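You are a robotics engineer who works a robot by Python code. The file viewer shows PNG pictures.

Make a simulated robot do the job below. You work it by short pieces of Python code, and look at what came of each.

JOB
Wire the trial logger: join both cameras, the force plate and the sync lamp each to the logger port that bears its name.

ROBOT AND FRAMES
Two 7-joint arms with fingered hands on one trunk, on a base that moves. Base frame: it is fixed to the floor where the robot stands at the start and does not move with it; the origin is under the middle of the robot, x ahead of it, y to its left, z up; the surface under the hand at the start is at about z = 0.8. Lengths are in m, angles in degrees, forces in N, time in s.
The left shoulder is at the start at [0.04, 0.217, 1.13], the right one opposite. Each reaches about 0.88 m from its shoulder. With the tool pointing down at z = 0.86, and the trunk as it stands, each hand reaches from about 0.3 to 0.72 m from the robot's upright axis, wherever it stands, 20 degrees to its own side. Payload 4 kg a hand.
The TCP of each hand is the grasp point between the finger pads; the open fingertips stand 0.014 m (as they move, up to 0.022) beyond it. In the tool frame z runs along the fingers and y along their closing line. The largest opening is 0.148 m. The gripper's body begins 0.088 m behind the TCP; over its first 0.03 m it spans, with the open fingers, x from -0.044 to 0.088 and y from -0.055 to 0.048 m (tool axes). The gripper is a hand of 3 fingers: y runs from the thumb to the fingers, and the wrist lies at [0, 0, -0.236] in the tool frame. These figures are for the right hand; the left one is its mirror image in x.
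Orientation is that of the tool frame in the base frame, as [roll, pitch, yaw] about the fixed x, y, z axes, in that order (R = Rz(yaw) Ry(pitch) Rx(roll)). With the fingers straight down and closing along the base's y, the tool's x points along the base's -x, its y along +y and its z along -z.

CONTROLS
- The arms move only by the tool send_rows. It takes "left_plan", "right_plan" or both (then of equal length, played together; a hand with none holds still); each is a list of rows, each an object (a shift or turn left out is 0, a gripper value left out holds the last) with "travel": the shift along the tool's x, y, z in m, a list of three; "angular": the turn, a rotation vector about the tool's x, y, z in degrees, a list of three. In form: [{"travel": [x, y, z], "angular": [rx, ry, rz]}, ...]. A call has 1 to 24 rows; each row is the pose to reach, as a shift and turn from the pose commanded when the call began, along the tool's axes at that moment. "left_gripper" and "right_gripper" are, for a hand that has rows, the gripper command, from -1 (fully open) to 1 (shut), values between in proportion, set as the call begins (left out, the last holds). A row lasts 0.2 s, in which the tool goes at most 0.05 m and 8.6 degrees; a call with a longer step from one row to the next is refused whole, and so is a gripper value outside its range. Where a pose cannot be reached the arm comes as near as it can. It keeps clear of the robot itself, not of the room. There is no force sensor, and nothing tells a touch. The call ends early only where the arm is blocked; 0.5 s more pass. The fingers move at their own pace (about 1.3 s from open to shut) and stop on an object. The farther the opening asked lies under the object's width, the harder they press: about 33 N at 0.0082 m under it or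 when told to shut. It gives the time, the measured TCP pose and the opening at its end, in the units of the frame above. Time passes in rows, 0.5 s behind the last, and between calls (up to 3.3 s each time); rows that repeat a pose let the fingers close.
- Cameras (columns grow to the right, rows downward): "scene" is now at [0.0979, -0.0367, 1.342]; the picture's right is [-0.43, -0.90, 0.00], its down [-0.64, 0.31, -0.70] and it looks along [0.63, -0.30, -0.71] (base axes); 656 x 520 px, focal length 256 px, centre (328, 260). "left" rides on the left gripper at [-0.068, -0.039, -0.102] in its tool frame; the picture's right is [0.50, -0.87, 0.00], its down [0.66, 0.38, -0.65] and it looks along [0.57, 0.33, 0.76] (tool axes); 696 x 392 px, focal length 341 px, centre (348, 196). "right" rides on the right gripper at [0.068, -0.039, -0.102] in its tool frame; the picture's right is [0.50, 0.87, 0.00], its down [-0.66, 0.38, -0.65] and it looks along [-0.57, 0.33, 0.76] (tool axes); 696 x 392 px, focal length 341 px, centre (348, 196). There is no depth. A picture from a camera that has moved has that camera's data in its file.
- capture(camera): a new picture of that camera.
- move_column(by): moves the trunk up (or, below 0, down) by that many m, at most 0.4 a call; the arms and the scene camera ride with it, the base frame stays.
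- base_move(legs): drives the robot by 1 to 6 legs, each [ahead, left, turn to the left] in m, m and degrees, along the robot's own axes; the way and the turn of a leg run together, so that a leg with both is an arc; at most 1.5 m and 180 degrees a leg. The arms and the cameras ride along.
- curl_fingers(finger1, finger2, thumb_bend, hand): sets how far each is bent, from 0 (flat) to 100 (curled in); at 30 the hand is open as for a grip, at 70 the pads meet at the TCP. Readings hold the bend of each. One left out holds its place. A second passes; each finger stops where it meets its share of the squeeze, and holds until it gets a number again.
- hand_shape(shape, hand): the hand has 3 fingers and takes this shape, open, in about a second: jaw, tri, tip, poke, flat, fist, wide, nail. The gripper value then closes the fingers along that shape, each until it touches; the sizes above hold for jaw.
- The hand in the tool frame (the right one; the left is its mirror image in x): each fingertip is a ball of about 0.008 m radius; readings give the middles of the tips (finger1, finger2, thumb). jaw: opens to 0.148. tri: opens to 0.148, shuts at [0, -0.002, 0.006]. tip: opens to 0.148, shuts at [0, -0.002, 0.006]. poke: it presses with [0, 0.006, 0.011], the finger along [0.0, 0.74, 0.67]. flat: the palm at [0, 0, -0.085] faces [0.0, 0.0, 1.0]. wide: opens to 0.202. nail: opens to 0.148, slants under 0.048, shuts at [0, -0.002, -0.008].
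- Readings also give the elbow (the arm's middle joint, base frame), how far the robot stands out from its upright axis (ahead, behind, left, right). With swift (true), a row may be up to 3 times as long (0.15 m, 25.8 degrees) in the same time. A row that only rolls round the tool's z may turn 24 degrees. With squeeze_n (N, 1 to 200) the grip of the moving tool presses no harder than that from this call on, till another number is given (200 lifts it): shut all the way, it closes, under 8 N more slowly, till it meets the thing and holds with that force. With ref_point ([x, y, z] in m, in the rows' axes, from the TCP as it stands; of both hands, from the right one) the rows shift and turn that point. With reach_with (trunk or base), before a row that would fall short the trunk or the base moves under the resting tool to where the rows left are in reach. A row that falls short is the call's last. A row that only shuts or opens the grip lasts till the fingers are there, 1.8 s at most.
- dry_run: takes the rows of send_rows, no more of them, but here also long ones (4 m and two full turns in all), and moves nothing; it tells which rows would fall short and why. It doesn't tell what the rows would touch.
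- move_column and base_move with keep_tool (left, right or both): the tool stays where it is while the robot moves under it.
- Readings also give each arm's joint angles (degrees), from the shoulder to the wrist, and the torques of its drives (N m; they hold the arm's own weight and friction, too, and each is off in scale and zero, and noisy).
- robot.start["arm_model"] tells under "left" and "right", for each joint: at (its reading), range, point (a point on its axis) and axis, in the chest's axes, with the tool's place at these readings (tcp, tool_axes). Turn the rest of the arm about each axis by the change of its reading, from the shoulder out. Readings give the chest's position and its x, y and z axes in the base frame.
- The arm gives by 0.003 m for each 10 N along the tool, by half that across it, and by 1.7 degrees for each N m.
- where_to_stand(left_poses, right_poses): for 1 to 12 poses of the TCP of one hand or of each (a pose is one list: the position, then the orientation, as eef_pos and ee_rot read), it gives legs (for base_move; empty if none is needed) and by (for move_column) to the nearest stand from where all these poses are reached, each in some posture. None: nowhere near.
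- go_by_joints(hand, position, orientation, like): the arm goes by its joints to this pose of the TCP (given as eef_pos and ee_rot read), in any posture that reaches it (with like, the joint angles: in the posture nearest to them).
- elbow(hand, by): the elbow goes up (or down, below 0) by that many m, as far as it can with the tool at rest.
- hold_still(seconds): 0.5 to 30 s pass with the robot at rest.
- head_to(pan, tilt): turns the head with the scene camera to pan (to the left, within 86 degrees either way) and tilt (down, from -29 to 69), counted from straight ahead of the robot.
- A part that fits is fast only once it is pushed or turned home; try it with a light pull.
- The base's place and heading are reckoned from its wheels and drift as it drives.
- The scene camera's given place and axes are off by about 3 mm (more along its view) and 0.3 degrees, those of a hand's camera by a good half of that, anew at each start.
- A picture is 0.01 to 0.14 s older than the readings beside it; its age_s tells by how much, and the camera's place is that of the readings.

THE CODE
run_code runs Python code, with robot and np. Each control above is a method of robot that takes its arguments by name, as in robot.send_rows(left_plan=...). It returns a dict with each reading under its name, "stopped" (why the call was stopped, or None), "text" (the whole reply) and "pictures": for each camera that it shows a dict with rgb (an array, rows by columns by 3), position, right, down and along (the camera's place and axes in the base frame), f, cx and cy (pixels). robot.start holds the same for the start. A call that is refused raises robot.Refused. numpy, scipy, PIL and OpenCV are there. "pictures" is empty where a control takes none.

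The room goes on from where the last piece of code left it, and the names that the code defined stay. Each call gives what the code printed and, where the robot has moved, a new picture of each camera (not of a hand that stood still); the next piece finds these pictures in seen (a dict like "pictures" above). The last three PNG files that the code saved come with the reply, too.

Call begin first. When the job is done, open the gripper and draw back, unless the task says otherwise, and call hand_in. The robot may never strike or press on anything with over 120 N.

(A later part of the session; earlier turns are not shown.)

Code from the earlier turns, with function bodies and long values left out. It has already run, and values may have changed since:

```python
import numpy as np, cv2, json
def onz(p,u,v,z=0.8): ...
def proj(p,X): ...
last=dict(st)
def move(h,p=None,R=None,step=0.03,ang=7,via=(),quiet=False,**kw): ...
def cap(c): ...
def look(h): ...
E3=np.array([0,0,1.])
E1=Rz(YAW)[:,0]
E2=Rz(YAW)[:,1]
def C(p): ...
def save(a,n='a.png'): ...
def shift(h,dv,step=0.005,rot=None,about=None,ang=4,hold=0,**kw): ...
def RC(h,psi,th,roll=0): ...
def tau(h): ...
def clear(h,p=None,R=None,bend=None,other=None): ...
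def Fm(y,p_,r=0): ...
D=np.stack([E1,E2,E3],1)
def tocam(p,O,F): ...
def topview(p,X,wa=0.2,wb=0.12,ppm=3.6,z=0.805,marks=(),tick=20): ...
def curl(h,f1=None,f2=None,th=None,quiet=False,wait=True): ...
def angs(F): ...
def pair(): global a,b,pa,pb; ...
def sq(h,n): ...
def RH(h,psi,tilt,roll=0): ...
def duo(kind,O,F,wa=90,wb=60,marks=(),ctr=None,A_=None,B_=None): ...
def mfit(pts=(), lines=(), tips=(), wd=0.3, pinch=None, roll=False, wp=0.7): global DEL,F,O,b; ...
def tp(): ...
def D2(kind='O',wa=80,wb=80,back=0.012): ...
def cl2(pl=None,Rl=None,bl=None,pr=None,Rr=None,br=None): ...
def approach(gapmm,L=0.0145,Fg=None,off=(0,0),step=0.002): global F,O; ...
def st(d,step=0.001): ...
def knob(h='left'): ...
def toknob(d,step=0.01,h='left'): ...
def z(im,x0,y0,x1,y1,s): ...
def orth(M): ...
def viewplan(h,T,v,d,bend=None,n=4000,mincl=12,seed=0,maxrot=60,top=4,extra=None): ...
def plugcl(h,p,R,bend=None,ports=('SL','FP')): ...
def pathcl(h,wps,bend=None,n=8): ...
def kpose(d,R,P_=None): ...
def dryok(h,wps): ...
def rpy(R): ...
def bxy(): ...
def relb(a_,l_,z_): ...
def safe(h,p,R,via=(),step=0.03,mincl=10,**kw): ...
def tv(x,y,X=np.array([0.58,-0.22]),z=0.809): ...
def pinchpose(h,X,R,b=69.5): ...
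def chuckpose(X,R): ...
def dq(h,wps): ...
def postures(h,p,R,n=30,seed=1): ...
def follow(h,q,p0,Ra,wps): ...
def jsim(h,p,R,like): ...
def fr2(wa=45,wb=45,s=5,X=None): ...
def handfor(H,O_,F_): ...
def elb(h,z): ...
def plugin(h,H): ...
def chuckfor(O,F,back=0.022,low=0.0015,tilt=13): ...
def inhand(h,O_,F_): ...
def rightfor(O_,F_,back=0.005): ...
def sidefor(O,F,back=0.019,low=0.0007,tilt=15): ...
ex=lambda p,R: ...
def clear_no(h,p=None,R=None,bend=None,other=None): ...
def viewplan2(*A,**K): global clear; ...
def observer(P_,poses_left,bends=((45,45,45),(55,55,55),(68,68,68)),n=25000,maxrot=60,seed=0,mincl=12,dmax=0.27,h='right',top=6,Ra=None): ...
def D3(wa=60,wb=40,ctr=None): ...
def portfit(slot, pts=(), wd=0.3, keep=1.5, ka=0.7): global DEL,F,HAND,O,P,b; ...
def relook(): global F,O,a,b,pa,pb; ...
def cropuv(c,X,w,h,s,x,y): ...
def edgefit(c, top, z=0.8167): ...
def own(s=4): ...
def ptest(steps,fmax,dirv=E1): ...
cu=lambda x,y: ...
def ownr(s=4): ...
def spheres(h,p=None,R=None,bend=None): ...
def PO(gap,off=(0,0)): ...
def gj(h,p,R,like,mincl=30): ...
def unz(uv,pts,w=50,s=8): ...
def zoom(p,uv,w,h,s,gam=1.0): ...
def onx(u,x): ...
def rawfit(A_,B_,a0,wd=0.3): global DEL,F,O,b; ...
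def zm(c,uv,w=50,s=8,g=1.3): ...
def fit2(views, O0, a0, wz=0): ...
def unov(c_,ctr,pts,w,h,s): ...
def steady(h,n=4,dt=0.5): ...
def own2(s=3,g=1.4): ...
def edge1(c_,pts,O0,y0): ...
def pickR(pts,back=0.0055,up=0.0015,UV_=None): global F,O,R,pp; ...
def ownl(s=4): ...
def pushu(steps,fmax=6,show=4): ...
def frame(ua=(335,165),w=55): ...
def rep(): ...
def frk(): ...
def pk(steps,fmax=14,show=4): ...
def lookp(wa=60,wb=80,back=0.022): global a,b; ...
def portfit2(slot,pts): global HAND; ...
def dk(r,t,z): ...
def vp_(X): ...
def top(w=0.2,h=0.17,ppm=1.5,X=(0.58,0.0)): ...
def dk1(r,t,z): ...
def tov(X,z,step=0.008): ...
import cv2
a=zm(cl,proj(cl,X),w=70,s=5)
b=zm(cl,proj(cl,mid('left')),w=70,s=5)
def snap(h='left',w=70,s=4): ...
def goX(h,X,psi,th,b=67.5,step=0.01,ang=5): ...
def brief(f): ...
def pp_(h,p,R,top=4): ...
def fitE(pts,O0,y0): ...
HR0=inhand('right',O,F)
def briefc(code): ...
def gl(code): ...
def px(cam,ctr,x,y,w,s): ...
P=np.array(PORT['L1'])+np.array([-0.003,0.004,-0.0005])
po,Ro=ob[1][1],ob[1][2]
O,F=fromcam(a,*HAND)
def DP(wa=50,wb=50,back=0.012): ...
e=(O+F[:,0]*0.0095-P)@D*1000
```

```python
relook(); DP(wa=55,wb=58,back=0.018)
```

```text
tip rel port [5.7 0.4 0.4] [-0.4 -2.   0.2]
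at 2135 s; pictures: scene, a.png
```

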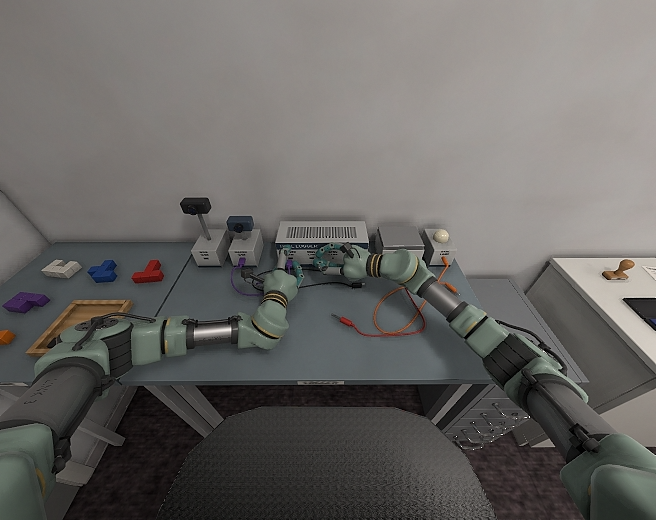

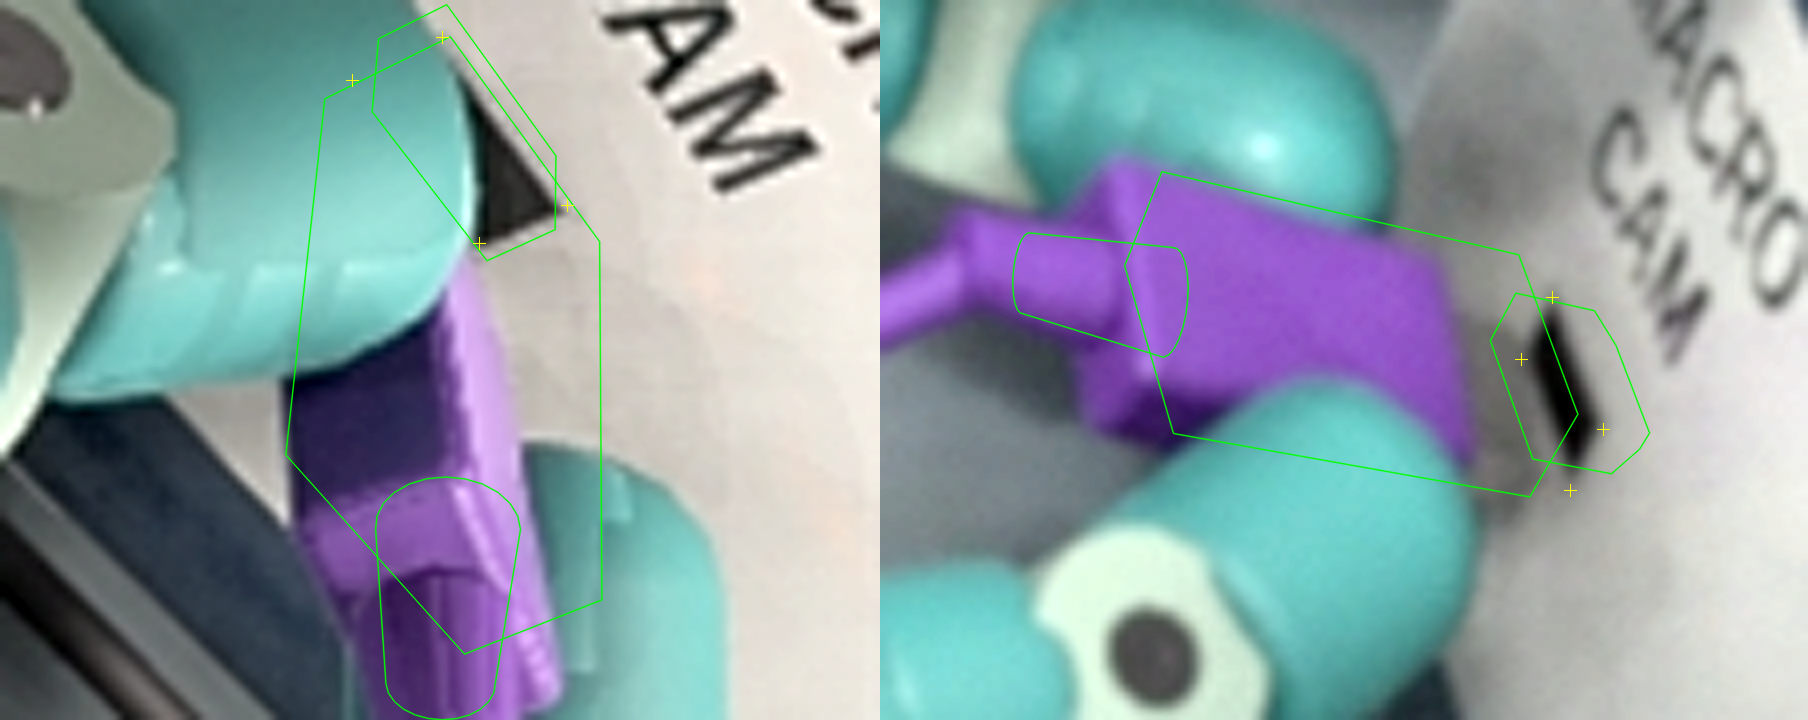

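```python
shift('left',-E1*0.012,step=0.003)
steady('left',3)
relook(); DP(wa=62,wb=68,back=0.034)
```

```text
left tips [[-12.2, 7.9, 5.9], [15.2, 11.0, 7.5], [-0.2, -41.4, 6.0]] swing [0. 0. 0.]
tip rel port [-5.2  0.8 -0.2] [-0.3 -2.1  0.2]
at 2138 s; pictures: scene, left, a.png
```

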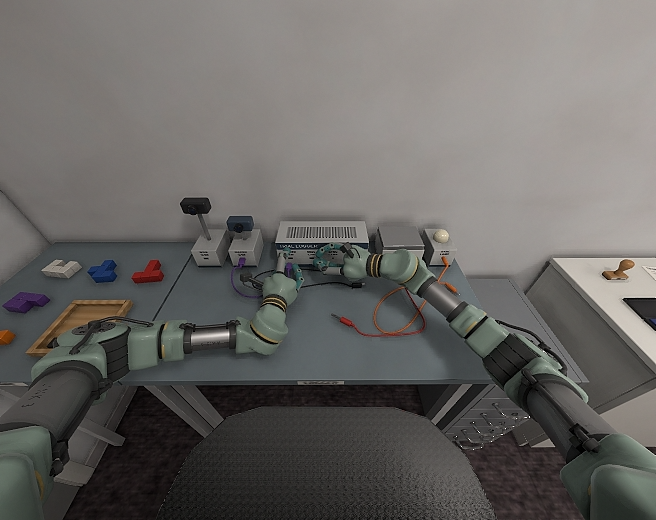

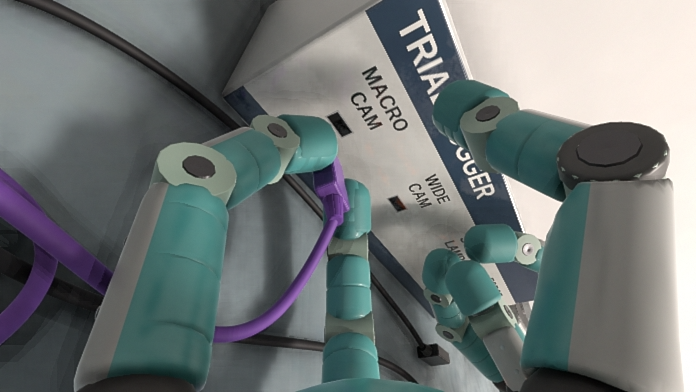

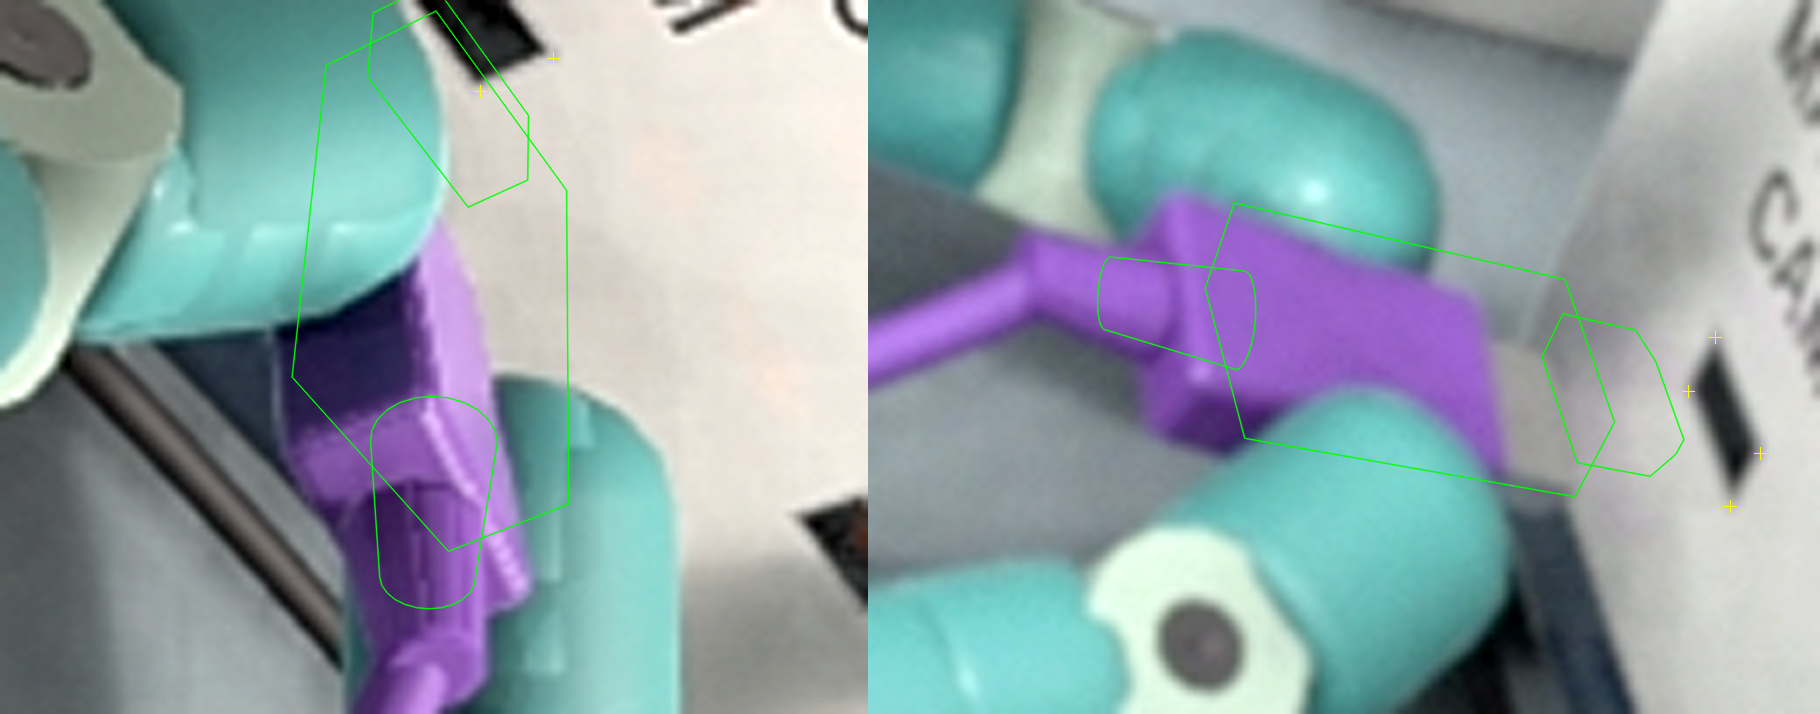

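```python
from scipy.optimize import least_squares
c0=proj(b,P-0.02*E1); c0=np.array([int(c0[0]),int(c0[1])]); c1=np.round(proj(b,P-0.02*E1))
def fb(x,y): return c1+np.array([x/4-55,y/4-42])
print('slot corner pred',(proj(b,P+D@np.array([0,-0.0067,0.00295]))-c1+[55,42])*4)
for g in (0,3,6,7,8,9.5,11):
    print(g,(proj(b,P+D@np.array([-g*1e-3-0.0003,-0.0077,0.0037]))-c1+[55,42])*4)
HAND=tocam(a,O-0.006*F[:,0],Fm(0,-10,20))
portfit([(545,50,(-1,1)),(480,83,(-1,-1)),(1716,340,(1,1)),(1692,392,(1,-1)),(1735,502,(-1,-1)),(1760,452,(-1,1))],
 [(420,410,(-27.7,7.7,3.7)),(528,590,(-27.7,-7.7,3.7)),(290,462,(-27.7,7.7,-3.7)),
  (1182,197,(-27.7,7.7,3.7)),(1478,298,(-0.3,7.7,3.7)),(1507,462,(-0.3,-7.7,3.7)),(1200,372,(-27.7,-7.7,3.7)),(1148,425,(-27.7,-7.7,-3.7))],keep=0.05,ka=0.03)
DP(wa=62,wb=68,back=0.034); tp()
```

```text
slot corner pred [365.7226 206.8638]
0 [368.0539 207.6954]
3 [349.9625 204.8491]
6 [331.5827 201.9574]
7 [325.3908 200.9833]
8 [319.1659 200.0039]
9.5 [309.7659 198.525 ]
11 [300.2899 197.0342]
res [ 0.4  0.2 -0.8  0.3  0.4 -0.4 -0.1 -0.2 -0.2  0.2  0.4 -0.1  0.4 -0.3 -0.3  0.5 -0.  -0.5 -1.6 -0.3 -0.4  0.6  0.2  0.1  0.1 -0.3  1.2  0.5] 
d [-1.7 -1.3  1.4] dP [ 0.1  0.6 -0.1] dO [-1.4  1.6 -5. ] ypr [  2.2 -11.1  10.9] tip rel port [-12.8   2.2  -6.3]
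right tips [[-16.6, -79.4, 54.7], [-15.8, -87.7, 34.7], [-31.2, -75.5, 40.8]] 
left tips [[-11.4, 13.3, 1.2], [-12.7, -14.3, 2.7], [-17.7, 9.9, 51.4]]
at 2138 s; pictures: a.png
```

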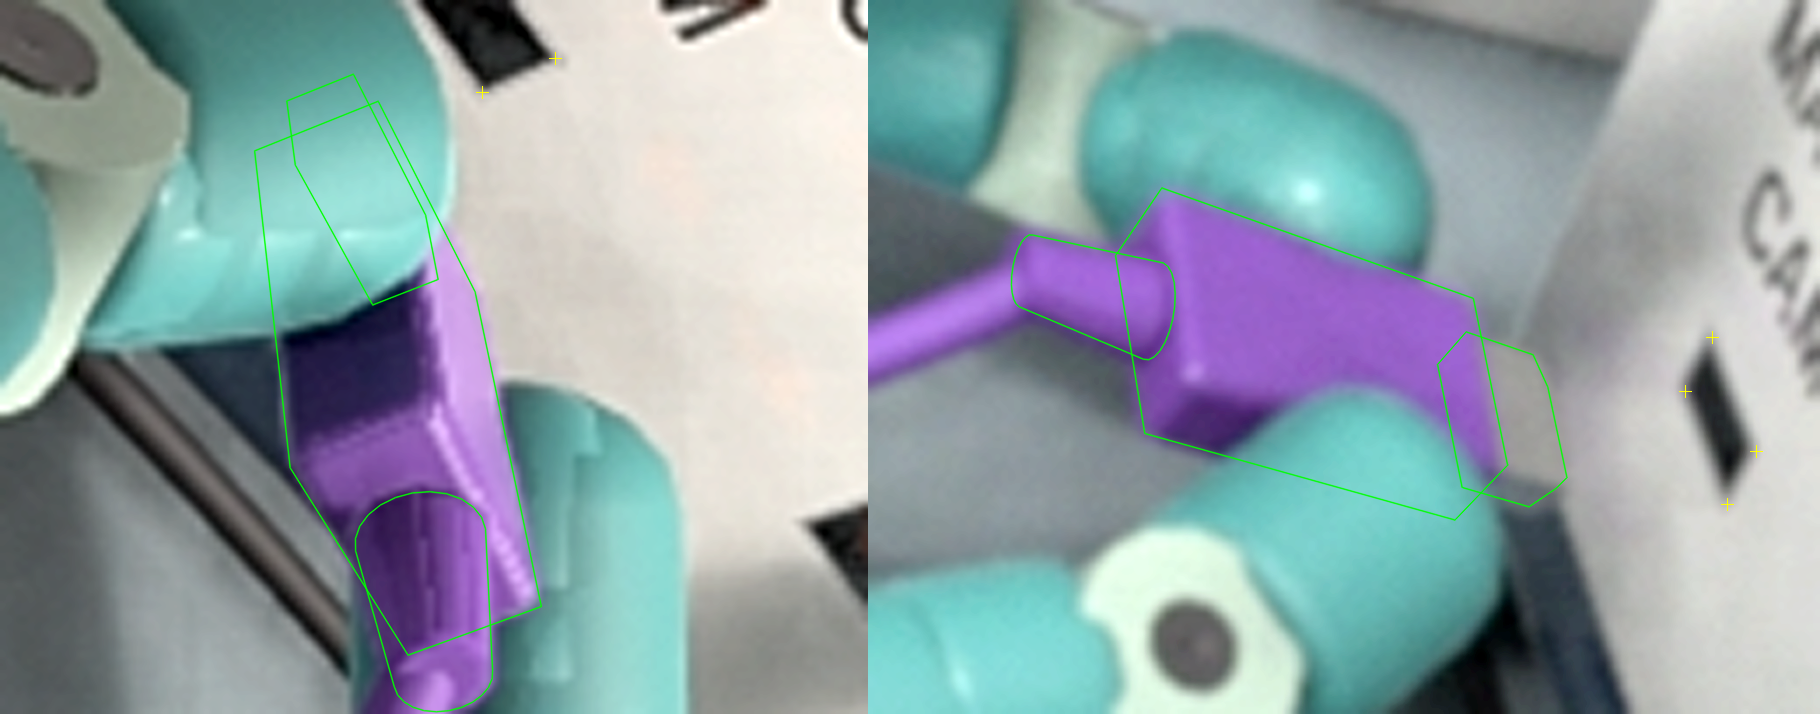

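```python
def stack(h,n=6):
    return np.mean([cap(h)['rgb'].astype(float) for _ in range(n)],0)
L_=stack('left'); R_=stack('right')
def boost(im,uv,w=22,s=14,lo=0,hi=110):
    u,v=int(uv[0]),int(uv[1]); c=im[max(0,v-w):v+w,u-w:u+w]
    c=np.clip((c-lo)/(hi-lo),0,1)**0.7*255
    return cv2.resize(c.astype(np.uint8),(2*w*s,2*w*s),interpolation=cv2.INTER_CUBIC)
save(np.hstack([boost(L_,proj(a,P)),boost(L_,(398,204)),boost(R_,proj(b,P))]),'a.png')
```

```text
at 2138 s; pictures: a.png
```

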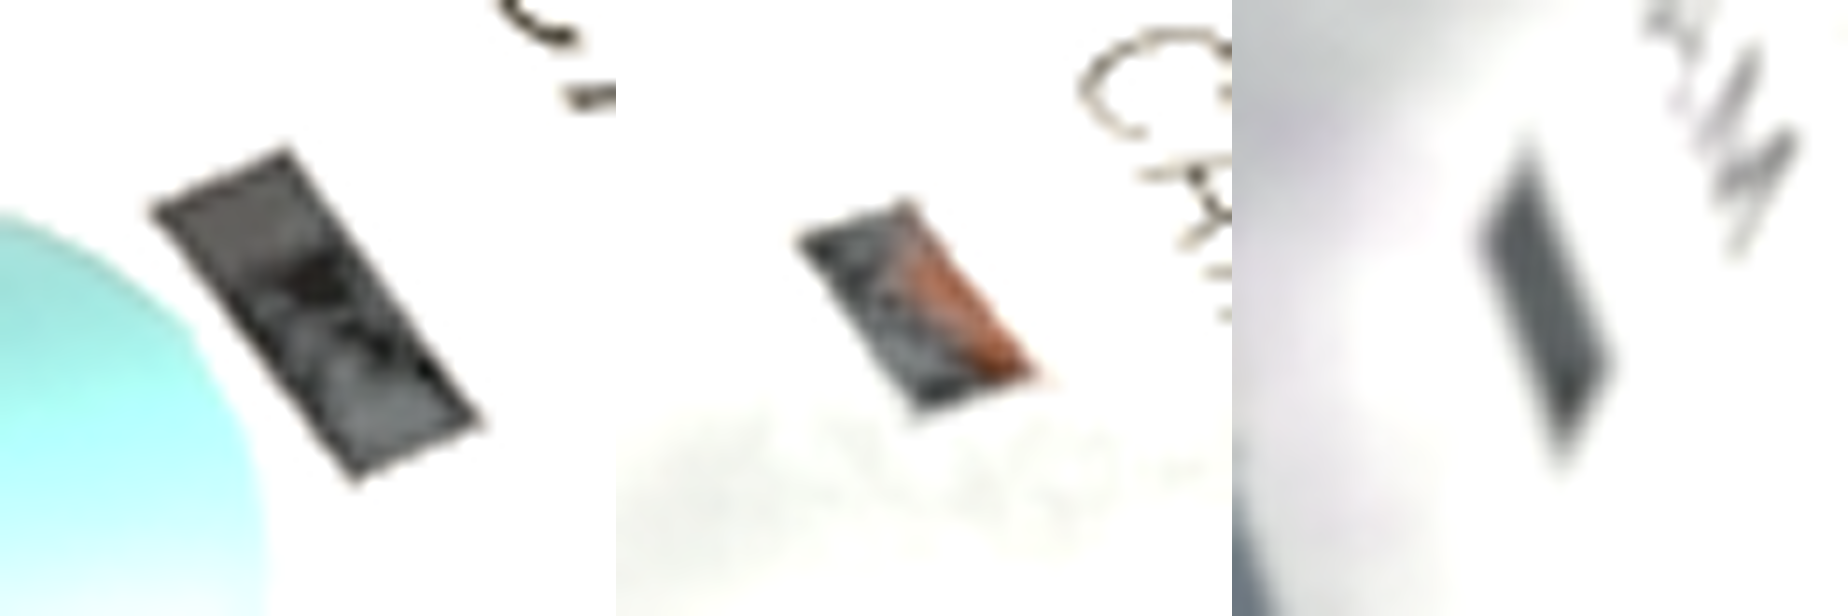

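```python
PL1=P.copy(); poL1,RoL1=po.copy(),Ro.copy()
HL=inhand('left',O,F); print(HL)
Oh=relb(0.555,0.055,0.915); Fh=Fm(-70,-3,0)
HRs=(np.array([0.0003,0.0056,0.006])-HR0[1][:,0]*0.0052,HR0[1].copy())
Rr=RC('right',180,48); Fe=Fm(0,0,-90)
print(np.round(Rr.T@Fe,3),np.round(HR0[1],3))
wL=handfor(HL,Oh,Fh); wR=handfor(HRs,Oh,Fh)
print(clear('left',*wL,bend=(65,65,52)),clear('right',*wR,bend=(60,60,20)))
pp_('left',*wL); pp_('right',*wR)
print(cl2(wL[0],wL[1],(65,65,52),wR[0],wR[1],(68,68,20)))
```

```text
(array([-0.0007,  0.0125,  0.0183]), array([[-0.1164, -0.9803,  0.1595],
       [ 0.1018, -0.1715, -0.9799],
       [ 0.988 , -0.0979,  0.1197]]))
[[-0.    -0.     1.   ]
 [ 0.669  0.743  0.   ]
 [-0.743  0.669 -0.   ]] [[ 0.003 -0.002  1.   ]
 [ 0.673  0.74  -0.001]
 [-0.74   0.673  0.004]]
{'desk': 53, 'MChead': 79, 'other': 59} {'desk': 47, 'L1': 115, 'other': 18}
    left [33, 34, -35, 87, -62, 57, -88] 57 [0.27 0.22 0.89]
    left [77, 45, -113, 87, -127, -52, 58] 34 [0.36 0.26 1.06]
    left [28, 26, -19, 87, 136, -69, 135] 28 [0.26 0.18 0.86]
    left [38, -18, 47, 87, 134, -162, -172] 0 [ 0.29 -0.07  0.87]
    right [61, 35, -90, 96, 47, 19, 99] 48 [ 0.29 -0.59  0.98]
    right [67, 34, -99, 96, -108, -26, -80] 48 [ 0.3  -0.59  1.01]
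    right [27, 17, -31, 96, 107, -44, 43] 40 [ 0.2  -0.49  0.83]
    right [30, 21, -38, 96, -88, 37, -159] 13 [ 0.21 -0.51  0.85]
(np.float64(3.8), 11, 23)
at 2138 s; pictures: none, as the robot has not moved
```

```python
move('right',po-0.04*E1-0.03*E2+[0,0,0.03],Ro,step=0.02,quiet=True)
wRb=(wR[0]+Fh[:,0]*0.10+[0,0,0.01],wR[1])
print(dq('right',[wRb]),pathcl('right',[wRb],bend=(68,68,68)))
move('right',*wRb,step=0.02)
curl('right',57,57,20)
shift('left',-E1*0.025+E3*0.025,step=0.008)
for g,of,y,pt,rl in [(65,(0,45),-8,-10,10),(85,(-10,55),-22,-9,8),(100,(-20,62),-38,-7,5),(115,(-32,68),-54,-5,2)]:
    w_=handfor(HL,PO(g,of),Fm(y,pt,rl))
    move('left',*w_,step=0.01,ang=3)
    print('   elbow',last['left_elbow'])
    if last['left_elbow'][2]<0.96: elb('left',1.01)
print(dq('left',[wL]))
move('left',*wL,step=0.01,ang=3); print(last['left_elbow'])
steady('left',2)
```

```text
ok {'desk': 52, 'L1': 61, 'other': 90}
right at [ 0.5777 -0.2652  0.9183] err mm [-2.4 -0.8 -0.8] deg [ 0.4 -0.2  0.1] q [27.8, 21.6, -20.8, 89.1, -87.6, 57.4, -172.3]
bend [56.0, 56.0, 33.0] tips [[29.2, 16.8, 6.0], [-28.6, 17.3, 5.8], [0.4, -88.3, 3.4]]
left at [ 0.6069 -0.1052  0.8972] err mm [-1.  -0.6 -1.9] deg [-0.   0.2  0.4] q [60.5, 41.3, -96.9, 117.2, -11.2, -78.2, -55.8]
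   elbow [0.3349, 0.2389, 0.9925]
left at [ 0.5893 -0.1078  0.91  ] err mm [0.5 0.7 1.3] deg [ 0.   0.1 -0.1] q [64.9, 48.6, -101.2, 117.9, -27.0, -56.7, -51.7]
   elbow [0.3205, 0.2777, 1.0214]
left at [ 0.5756 -0.1143  0.915 ] err mm [-0.7 -1.6  0. ] deg [ 0.3 -0.   0. ] q [65.2, 52.8, -99.8, 111.7, -59.4, -33.5, -31.1]
   elbow [0.31, 0.297, 1.0312]
left at [ 0.5661 -0.1166  0.9198] err mm [ 1.3  3.4 -0.4] deg [-0.4 -0.1  0. ] q [71.7, 52.0, -107.2, 101.3, -107.8, -35.2, 23.1]
   elbow [0.32, 0.2946, 1.0545]
ok
left at [ 0.5586 -0.1431  0.9279] err mm [-0.4 -2.   1.8] deg [ 0.3 -0.1 -0.4] q [79.8, 44.0, -117.7, 88.1, -122.7, -54.3, 55.0]
[0.3634, 0.2525, 1.0734]
left tips [[-13.2, 7.8, 5.9], [12.9, 7.9, 6.1], [-0.2, -41.4, 6.0]] swing [0. 0. 0.]
at 2154 s; pictures: scene, right, left
```

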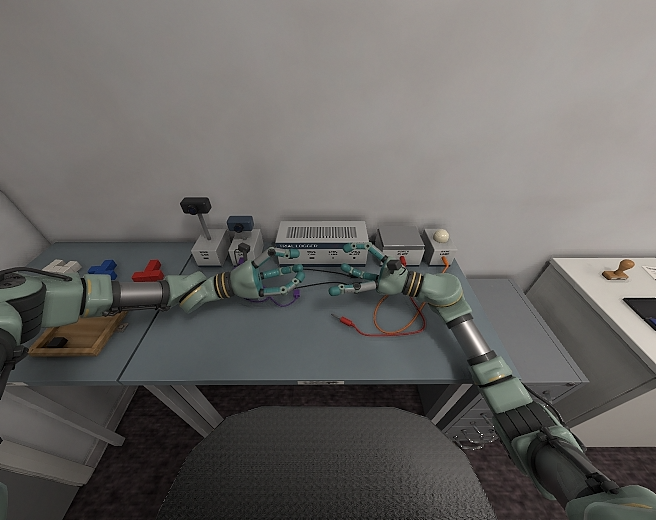

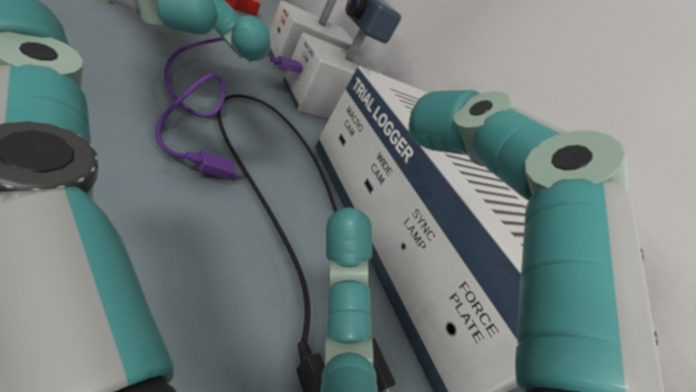

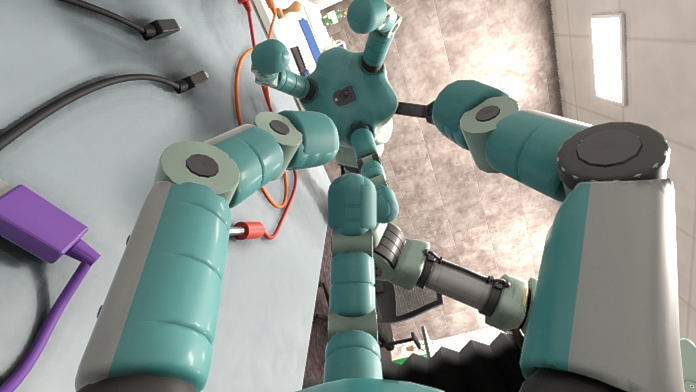

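```python
shift('left',[-0.03,0.06,0.03],step=0.02)
cl=C(look('left')); cr=C(look('right'))
Xp=onz(cr,215,163,0.806); print(Xp)
save(np.hstack([zm(cl,proj(cl,Xp),w=60,s=6),zm(cr,(215,160),w=60,s=6)]),'a.png')
save(topview(cr,np.array([0.59,-0.08,0.81]),wa=0.13,wb=0.1,ppm=4,z=0.806),'b.png')
```

```text
[ 0.5831 -0.1276  0.806 ]
at 2156 s; pictures: scene, left, a.png, b.png
```

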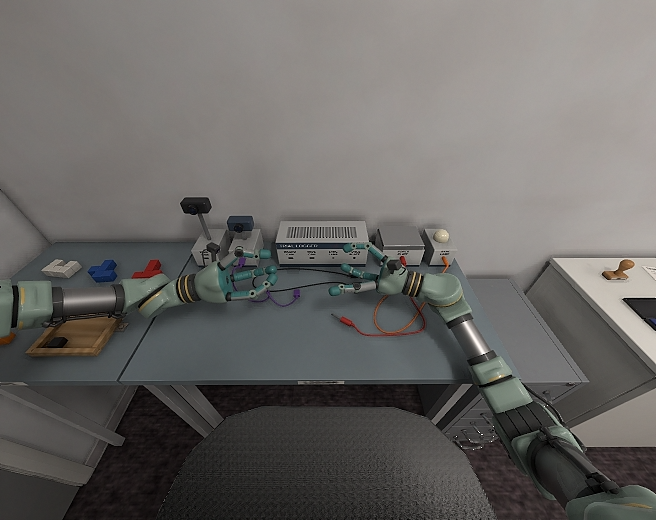

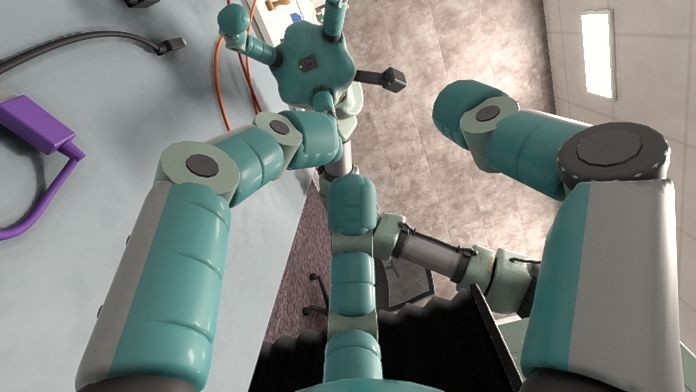

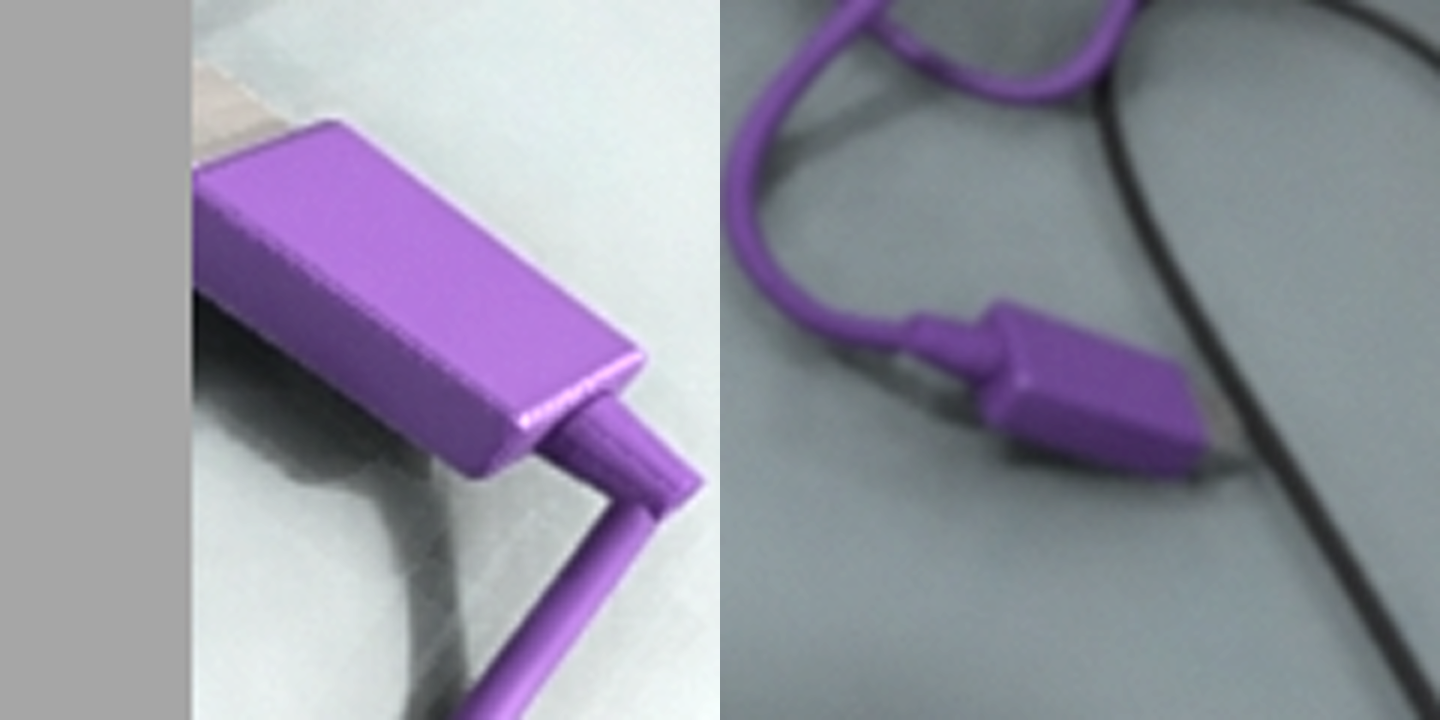

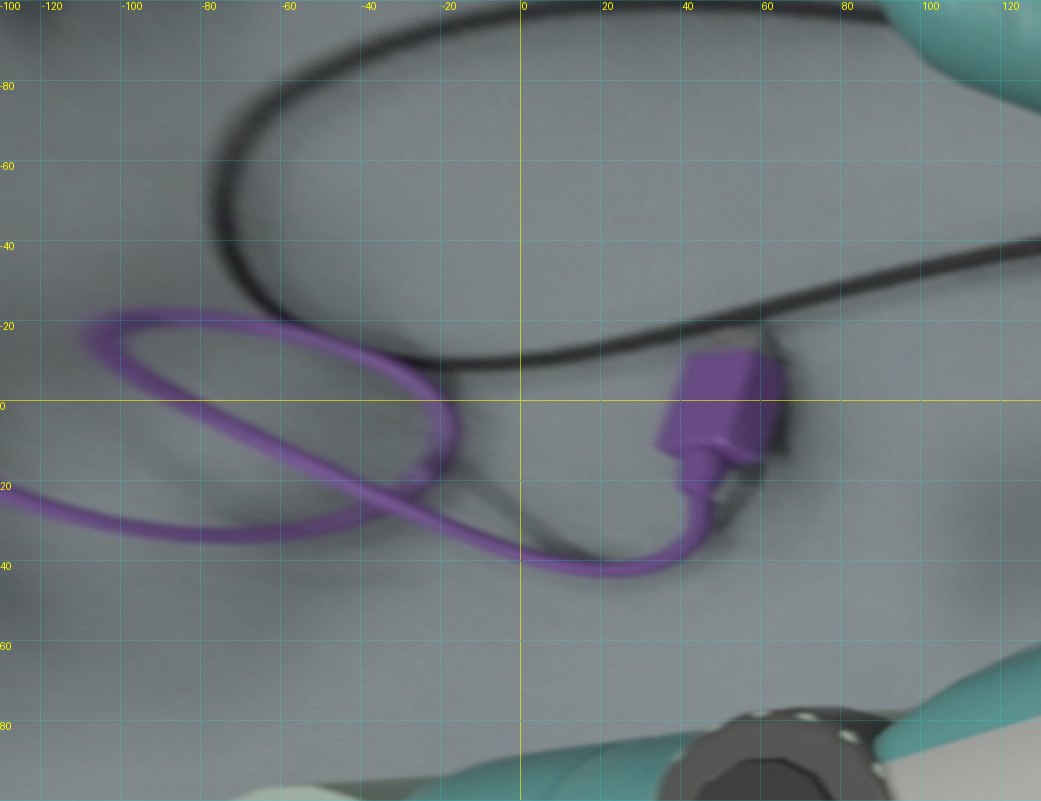

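```python
DEL=np.zeros(3); a=cl; b=cr
O=np.array([0.597,-0.131,0.808]); F=Fm(-10,-18,0)
duo('U',O,F,wa=70,wb=45,ctr=O-0.018*F[:,0])
```

```text
at 2156 s; pictures: a.png
```

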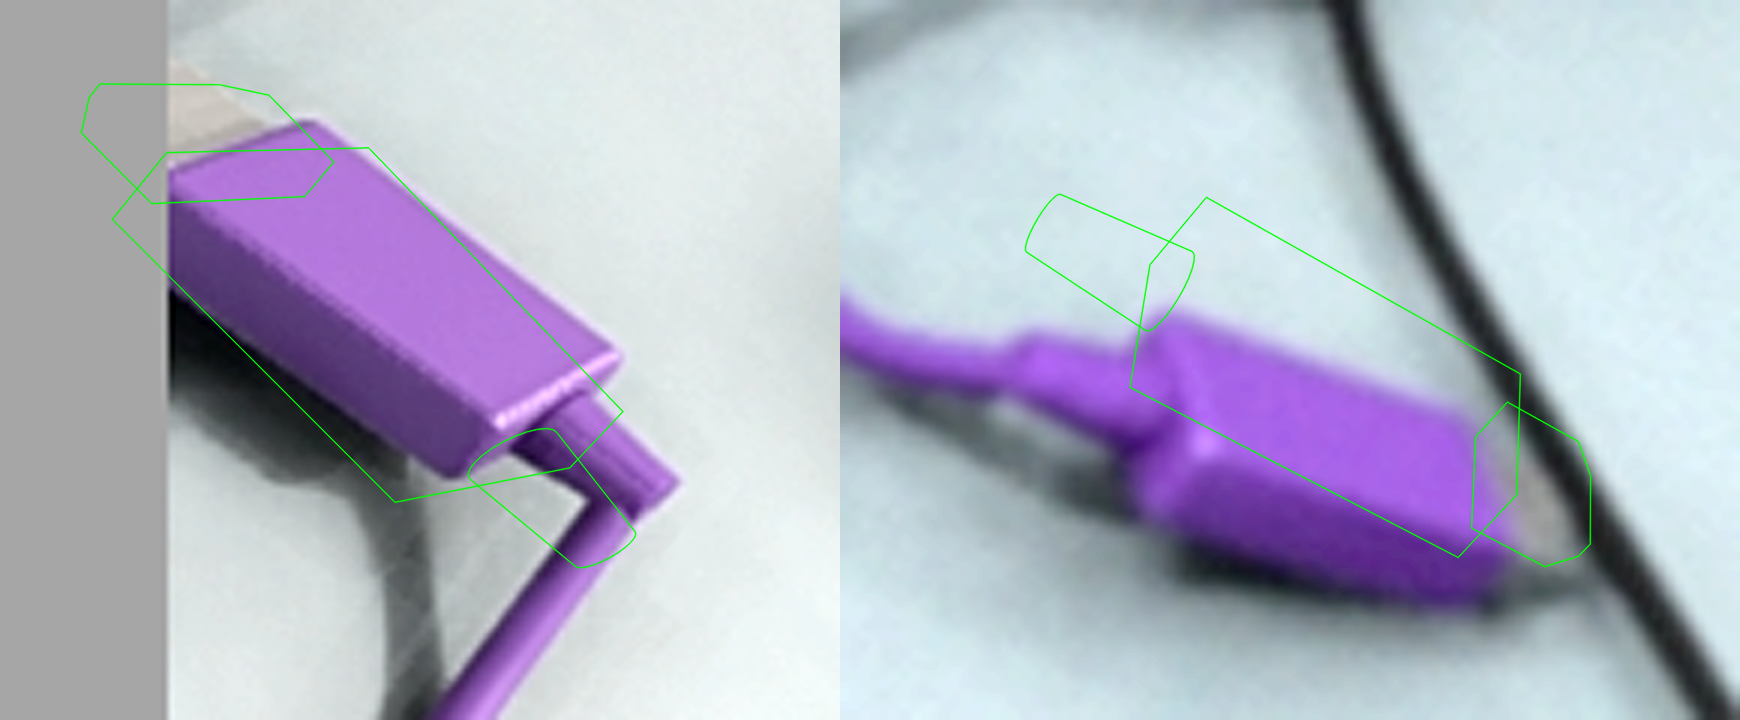

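```python
mfit(pts=[(315,121,(-0.3,-7.7,3.7)),(620,353,(-27.7,-7.7,3.7)),(495,422,(-27.7,7.7,3.7)),(457,480,(-27.7,7.7,-3.7)),
 (1167,310,(-27.7,7.7,3.7)),(1475,418,(-0.3,7.7,3.7)),(1515,545,(-0.3,-7.7,3.7)),(1485,612,(-0.3,-7.7,-3.7)),(1203,445,(-27.7,-7.7,3.7)),(1150,520,(-27.7,-7.7,-3.7))],roll=True,wd=1.0)
print(O,angs(F))
for X_ in [(9.5,6,-2.25),(9.5,-6,-2.25),(0,7.7,-3.7),(0,-7.7,-3.7),(-20,7.7,0),(-20,-7.7,0),(-38,0,0)]: print(X_,O+F@np.array(X_)*1e-3)
duo('U',O,F,wa=70,wb=45,ctr=O-0.018*F[:,0])
```

```text
d [ 2.1 -0.6  0.2] dO [ 1.9 -2.3 -3.9] ypr [  5.6 -17.    0.3] res [-0.3 -0.5  0.4  1.   0.7  0.9 -0.5 -0.4  0.2  0.2  0.2  0.4  0.9  0.3 -1.3 -0.1  0.7  0.1  0.7 -0.6]
right tips [[-42.0, -133.5, 139.1], [-25.3, -130.5, 83.8], [-136.9, -85.3, 82.8]] 
left tips [[-97.2, 47.1, 117.5], [-122.8, 43.3, 114.0], [-117.1, 49.7, 164.3]]
[ 0.5989 -0.1333  0.8041] [  5.5557 -17.014    0.2573]
(9.5, 6, -2.25) [ 0.6073 -0.1272  0.7991]
(9.5, -6, -2.25) [ 0.6074 -0.1392  0.7991]
(0, 7.7, -3.7) [ 0.5978 -0.1256  0.8005]
(0, -7.7, -3.7) [ 0.5979 -0.141   0.8005]
(-20, 7.7, 0) [ 0.5798 -0.1257  0.8099]
(-20, -7.7, 0) [ 0.5799 -0.1411  0.8099]
(-38, 0, 0) [ 0.5626 -0.1336  0.8152]
at 2156 s; pictures: a.png
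```

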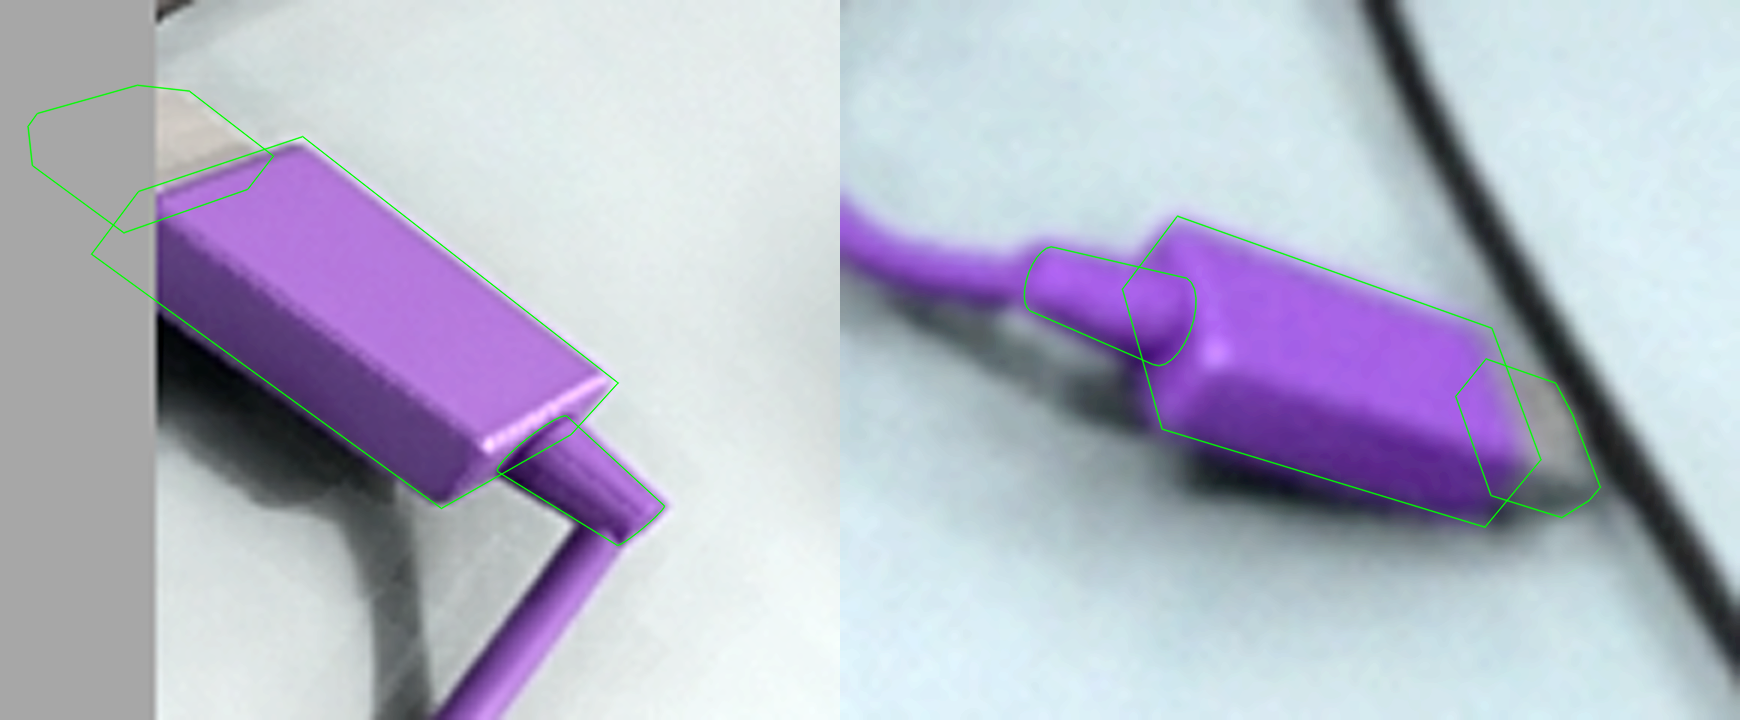

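```python
O=O+np.array([0,0,0.001]); Od,Fd=O.copy(),F.copy()
pl,Rl=sidefor(O,F,0.0195,0.0,23)
print(pl,clear('left',pl,Rl,bend=(62,62,60))); pp_('left',pl,Rl)
curl('left',61,61,60)
wl=[(np.array([0.54,-0.10,0.94]),RH('left',-50,15)),(np.array([0.555,-0.115,0.92]),RH('left',-30,25)),(np.array([0.565,-0.125,0.89]),RH('left',-10,35)),(pl+[0,0,0.03],Rl)]
print(dq('left',wl),pathcl('left',wl,bend=(61,61,60)))
for w_ in wl:
    move('left',*w_,step=0.02,ang=5)
    if last['left_elbow'][2]<0.96: elb('left',1.01)
pair(); D2('U',wa=60,wb=45,back=0.018); tp()
```

```text
[ 0.5816 -0.1335  0.8217] {'desk': -4, 'L1': 85, 'other': 35}
    left [33, 13, -47, 112, 32, -116, -90] 32 [0.28 0.09 0.85]
    left [56, 24, -79, 112, 48, -115, -59] 32 [0.37 0.14 0.95]
    left [27, 6, -37, 112, 130, 113, 3] 29 [0.25 0.05 0.82]
    left [44, 20, -63, 112, 142, 117, 28] 22 [0.33 0.12 0.9 ]
bend [61.0, 61.0, 60.0] tips [[-20.8, 11.8, 6.0], [20.5, 12.3, 5.0], [0.8, -27.0, 6.1]]
ok {'desk': 26, 'MChead': 122, 'other': 31, 'L1': 85}
left at [ 0.5404 -0.1001  0.9415] err mm [ 0.4 -0.1  1.5] deg [-0.3  0.2  0.1] q [40.4, 55.7, -53.1, 122.8, -138.6, 27.5, 10.0]
left at [ 0.5502 -0.1106  0.9276] err mm [-4.8  4.4  7.6] deg [-2.6 -2.3 -6.9] q [27.1, 37.5, -31.6, 128.7, -163.9, 65.7, 2.0]
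  elbow [0.2433, 0.2396, 0.8839] [27.2, 37.4, -31.7, 128.7, -164.1, 65.8, 2.1]
left at [ 0.5506 -0.1099  0.9277] err mm [-14.4  15.1  37.7] deg [ -6.9 -11.6 -26.7] q [24.2, 32.7, -25.3, 128.8, -163.5, 70.8, -6.2]
  elbow [0.2363, 0.2234, 0.8653] [24.9, 33.9, -27.0, 128.8, -163.7, 69.5, -4.0]
left at [ 0.55   -0.1103  0.9265] err mm [-31.6  23.2  74.8] deg [ -7.4 -17.3 -42. ] q [24.8, 34.1, -26.8, 128.7, -163.4, 69.2, -4.1]
  elbow [0.242, 0.2312, 0.8754] [26.2, 36.0, -29.3, 128.8, -163.6, 67.4, -0.8]
right tips [[-44.4, -134.7, 137.6], [-27.7, -131.8, 82.4], [-139.4, -86.8, 81.3]] 
left tips [[-64.0, 38.3, 93.4], [-91.6, 6.1, 84.4], [-78.2, 13.1, 127.1]]
at 2166 s; pictures: scene, left, a.png
```

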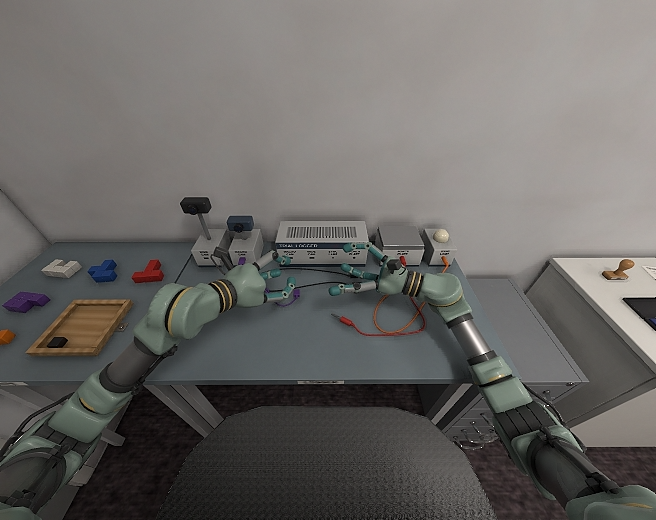

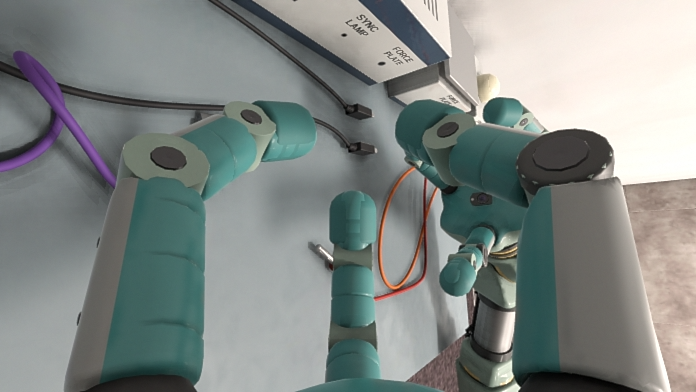

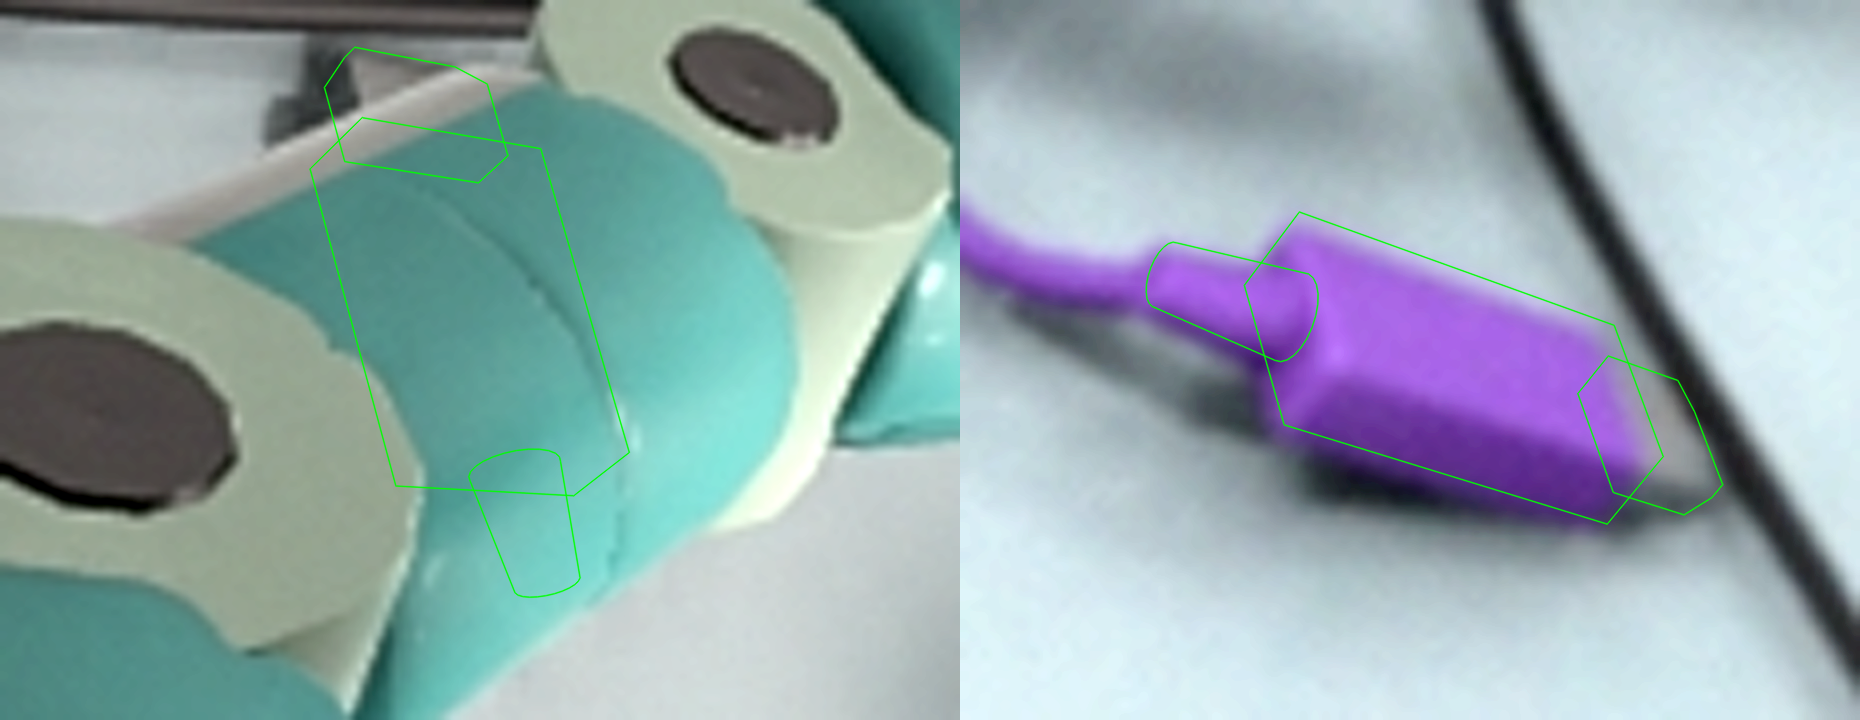

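```python
p1=pl+np.array([-0.01,0.01,0.09])
print(jsim('left',p1,Rl,[62,26,-85,112,45,-115,-55]))
```

```text
target q [  82.   27.  -96.  121.   70. -118.  -40.] 0.0 min clear {'desk': 86, 'L1': 95, 'other': 25, 'MChead': 256} elbow z 0.878
(array([  82.2271,   26.5324,  -95.982 ,  121.3102,   69.9446, -118.1022,  -39.7912]), {'desk': 86, 'L1': 95, 'other': 25, 'MChead': 256})
at 2166 s; pictures: none, as the robot has not moved
```

```python
shift('right',-E2*0.05,step=0.03)
gj('left',p1,Rl,[62,26,-85,112,45,-115,-55])
move('left',pl+[0,0,0.028],Rl,step=0.015)
print(last['left_elbow'])
shift('right',E2*0.04,step=0.03)
DEL=np.zeros(3)
pair(); D2('U',wa=60,wb=45,back=0.018); tp()
```

```text
target q [  82.   27.  -96.  121.   70. -118.  -40.] 0.0 min clear {'desk': 86, 'L1': 95, 'other': 34, 'MChead': 256} elbow z 0.878
left [ 0.5722 -0.1237  0.9118] [82.6, 26.7, -96.3, 122.1, 70.3, -118.6, -39.0] [0.4107, 0.1515, 1.0942] None
left at [ 0.5825 -0.1342  0.8502] err mm [ 0.9 -0.7  0.5] deg [ 0.2  0.2 -0.1] q [75.8, 24.6, -99.3, 115.2, 58.9, -112.0, -42.2]
[0.4095, 0.139, 1.0508]
right tips [[-42.3, -104.3, 137.3], [-26.1, -101.6, 81.9], [-137.3, -55.6, 81.8]] 
left tips [[-28.2, 20.5, 25.3], [-28.0, -22.9, 24.1], [-12.8, -1.1, 60.8]]
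at 2177 s; pictures: scene, right, left, a.png
```

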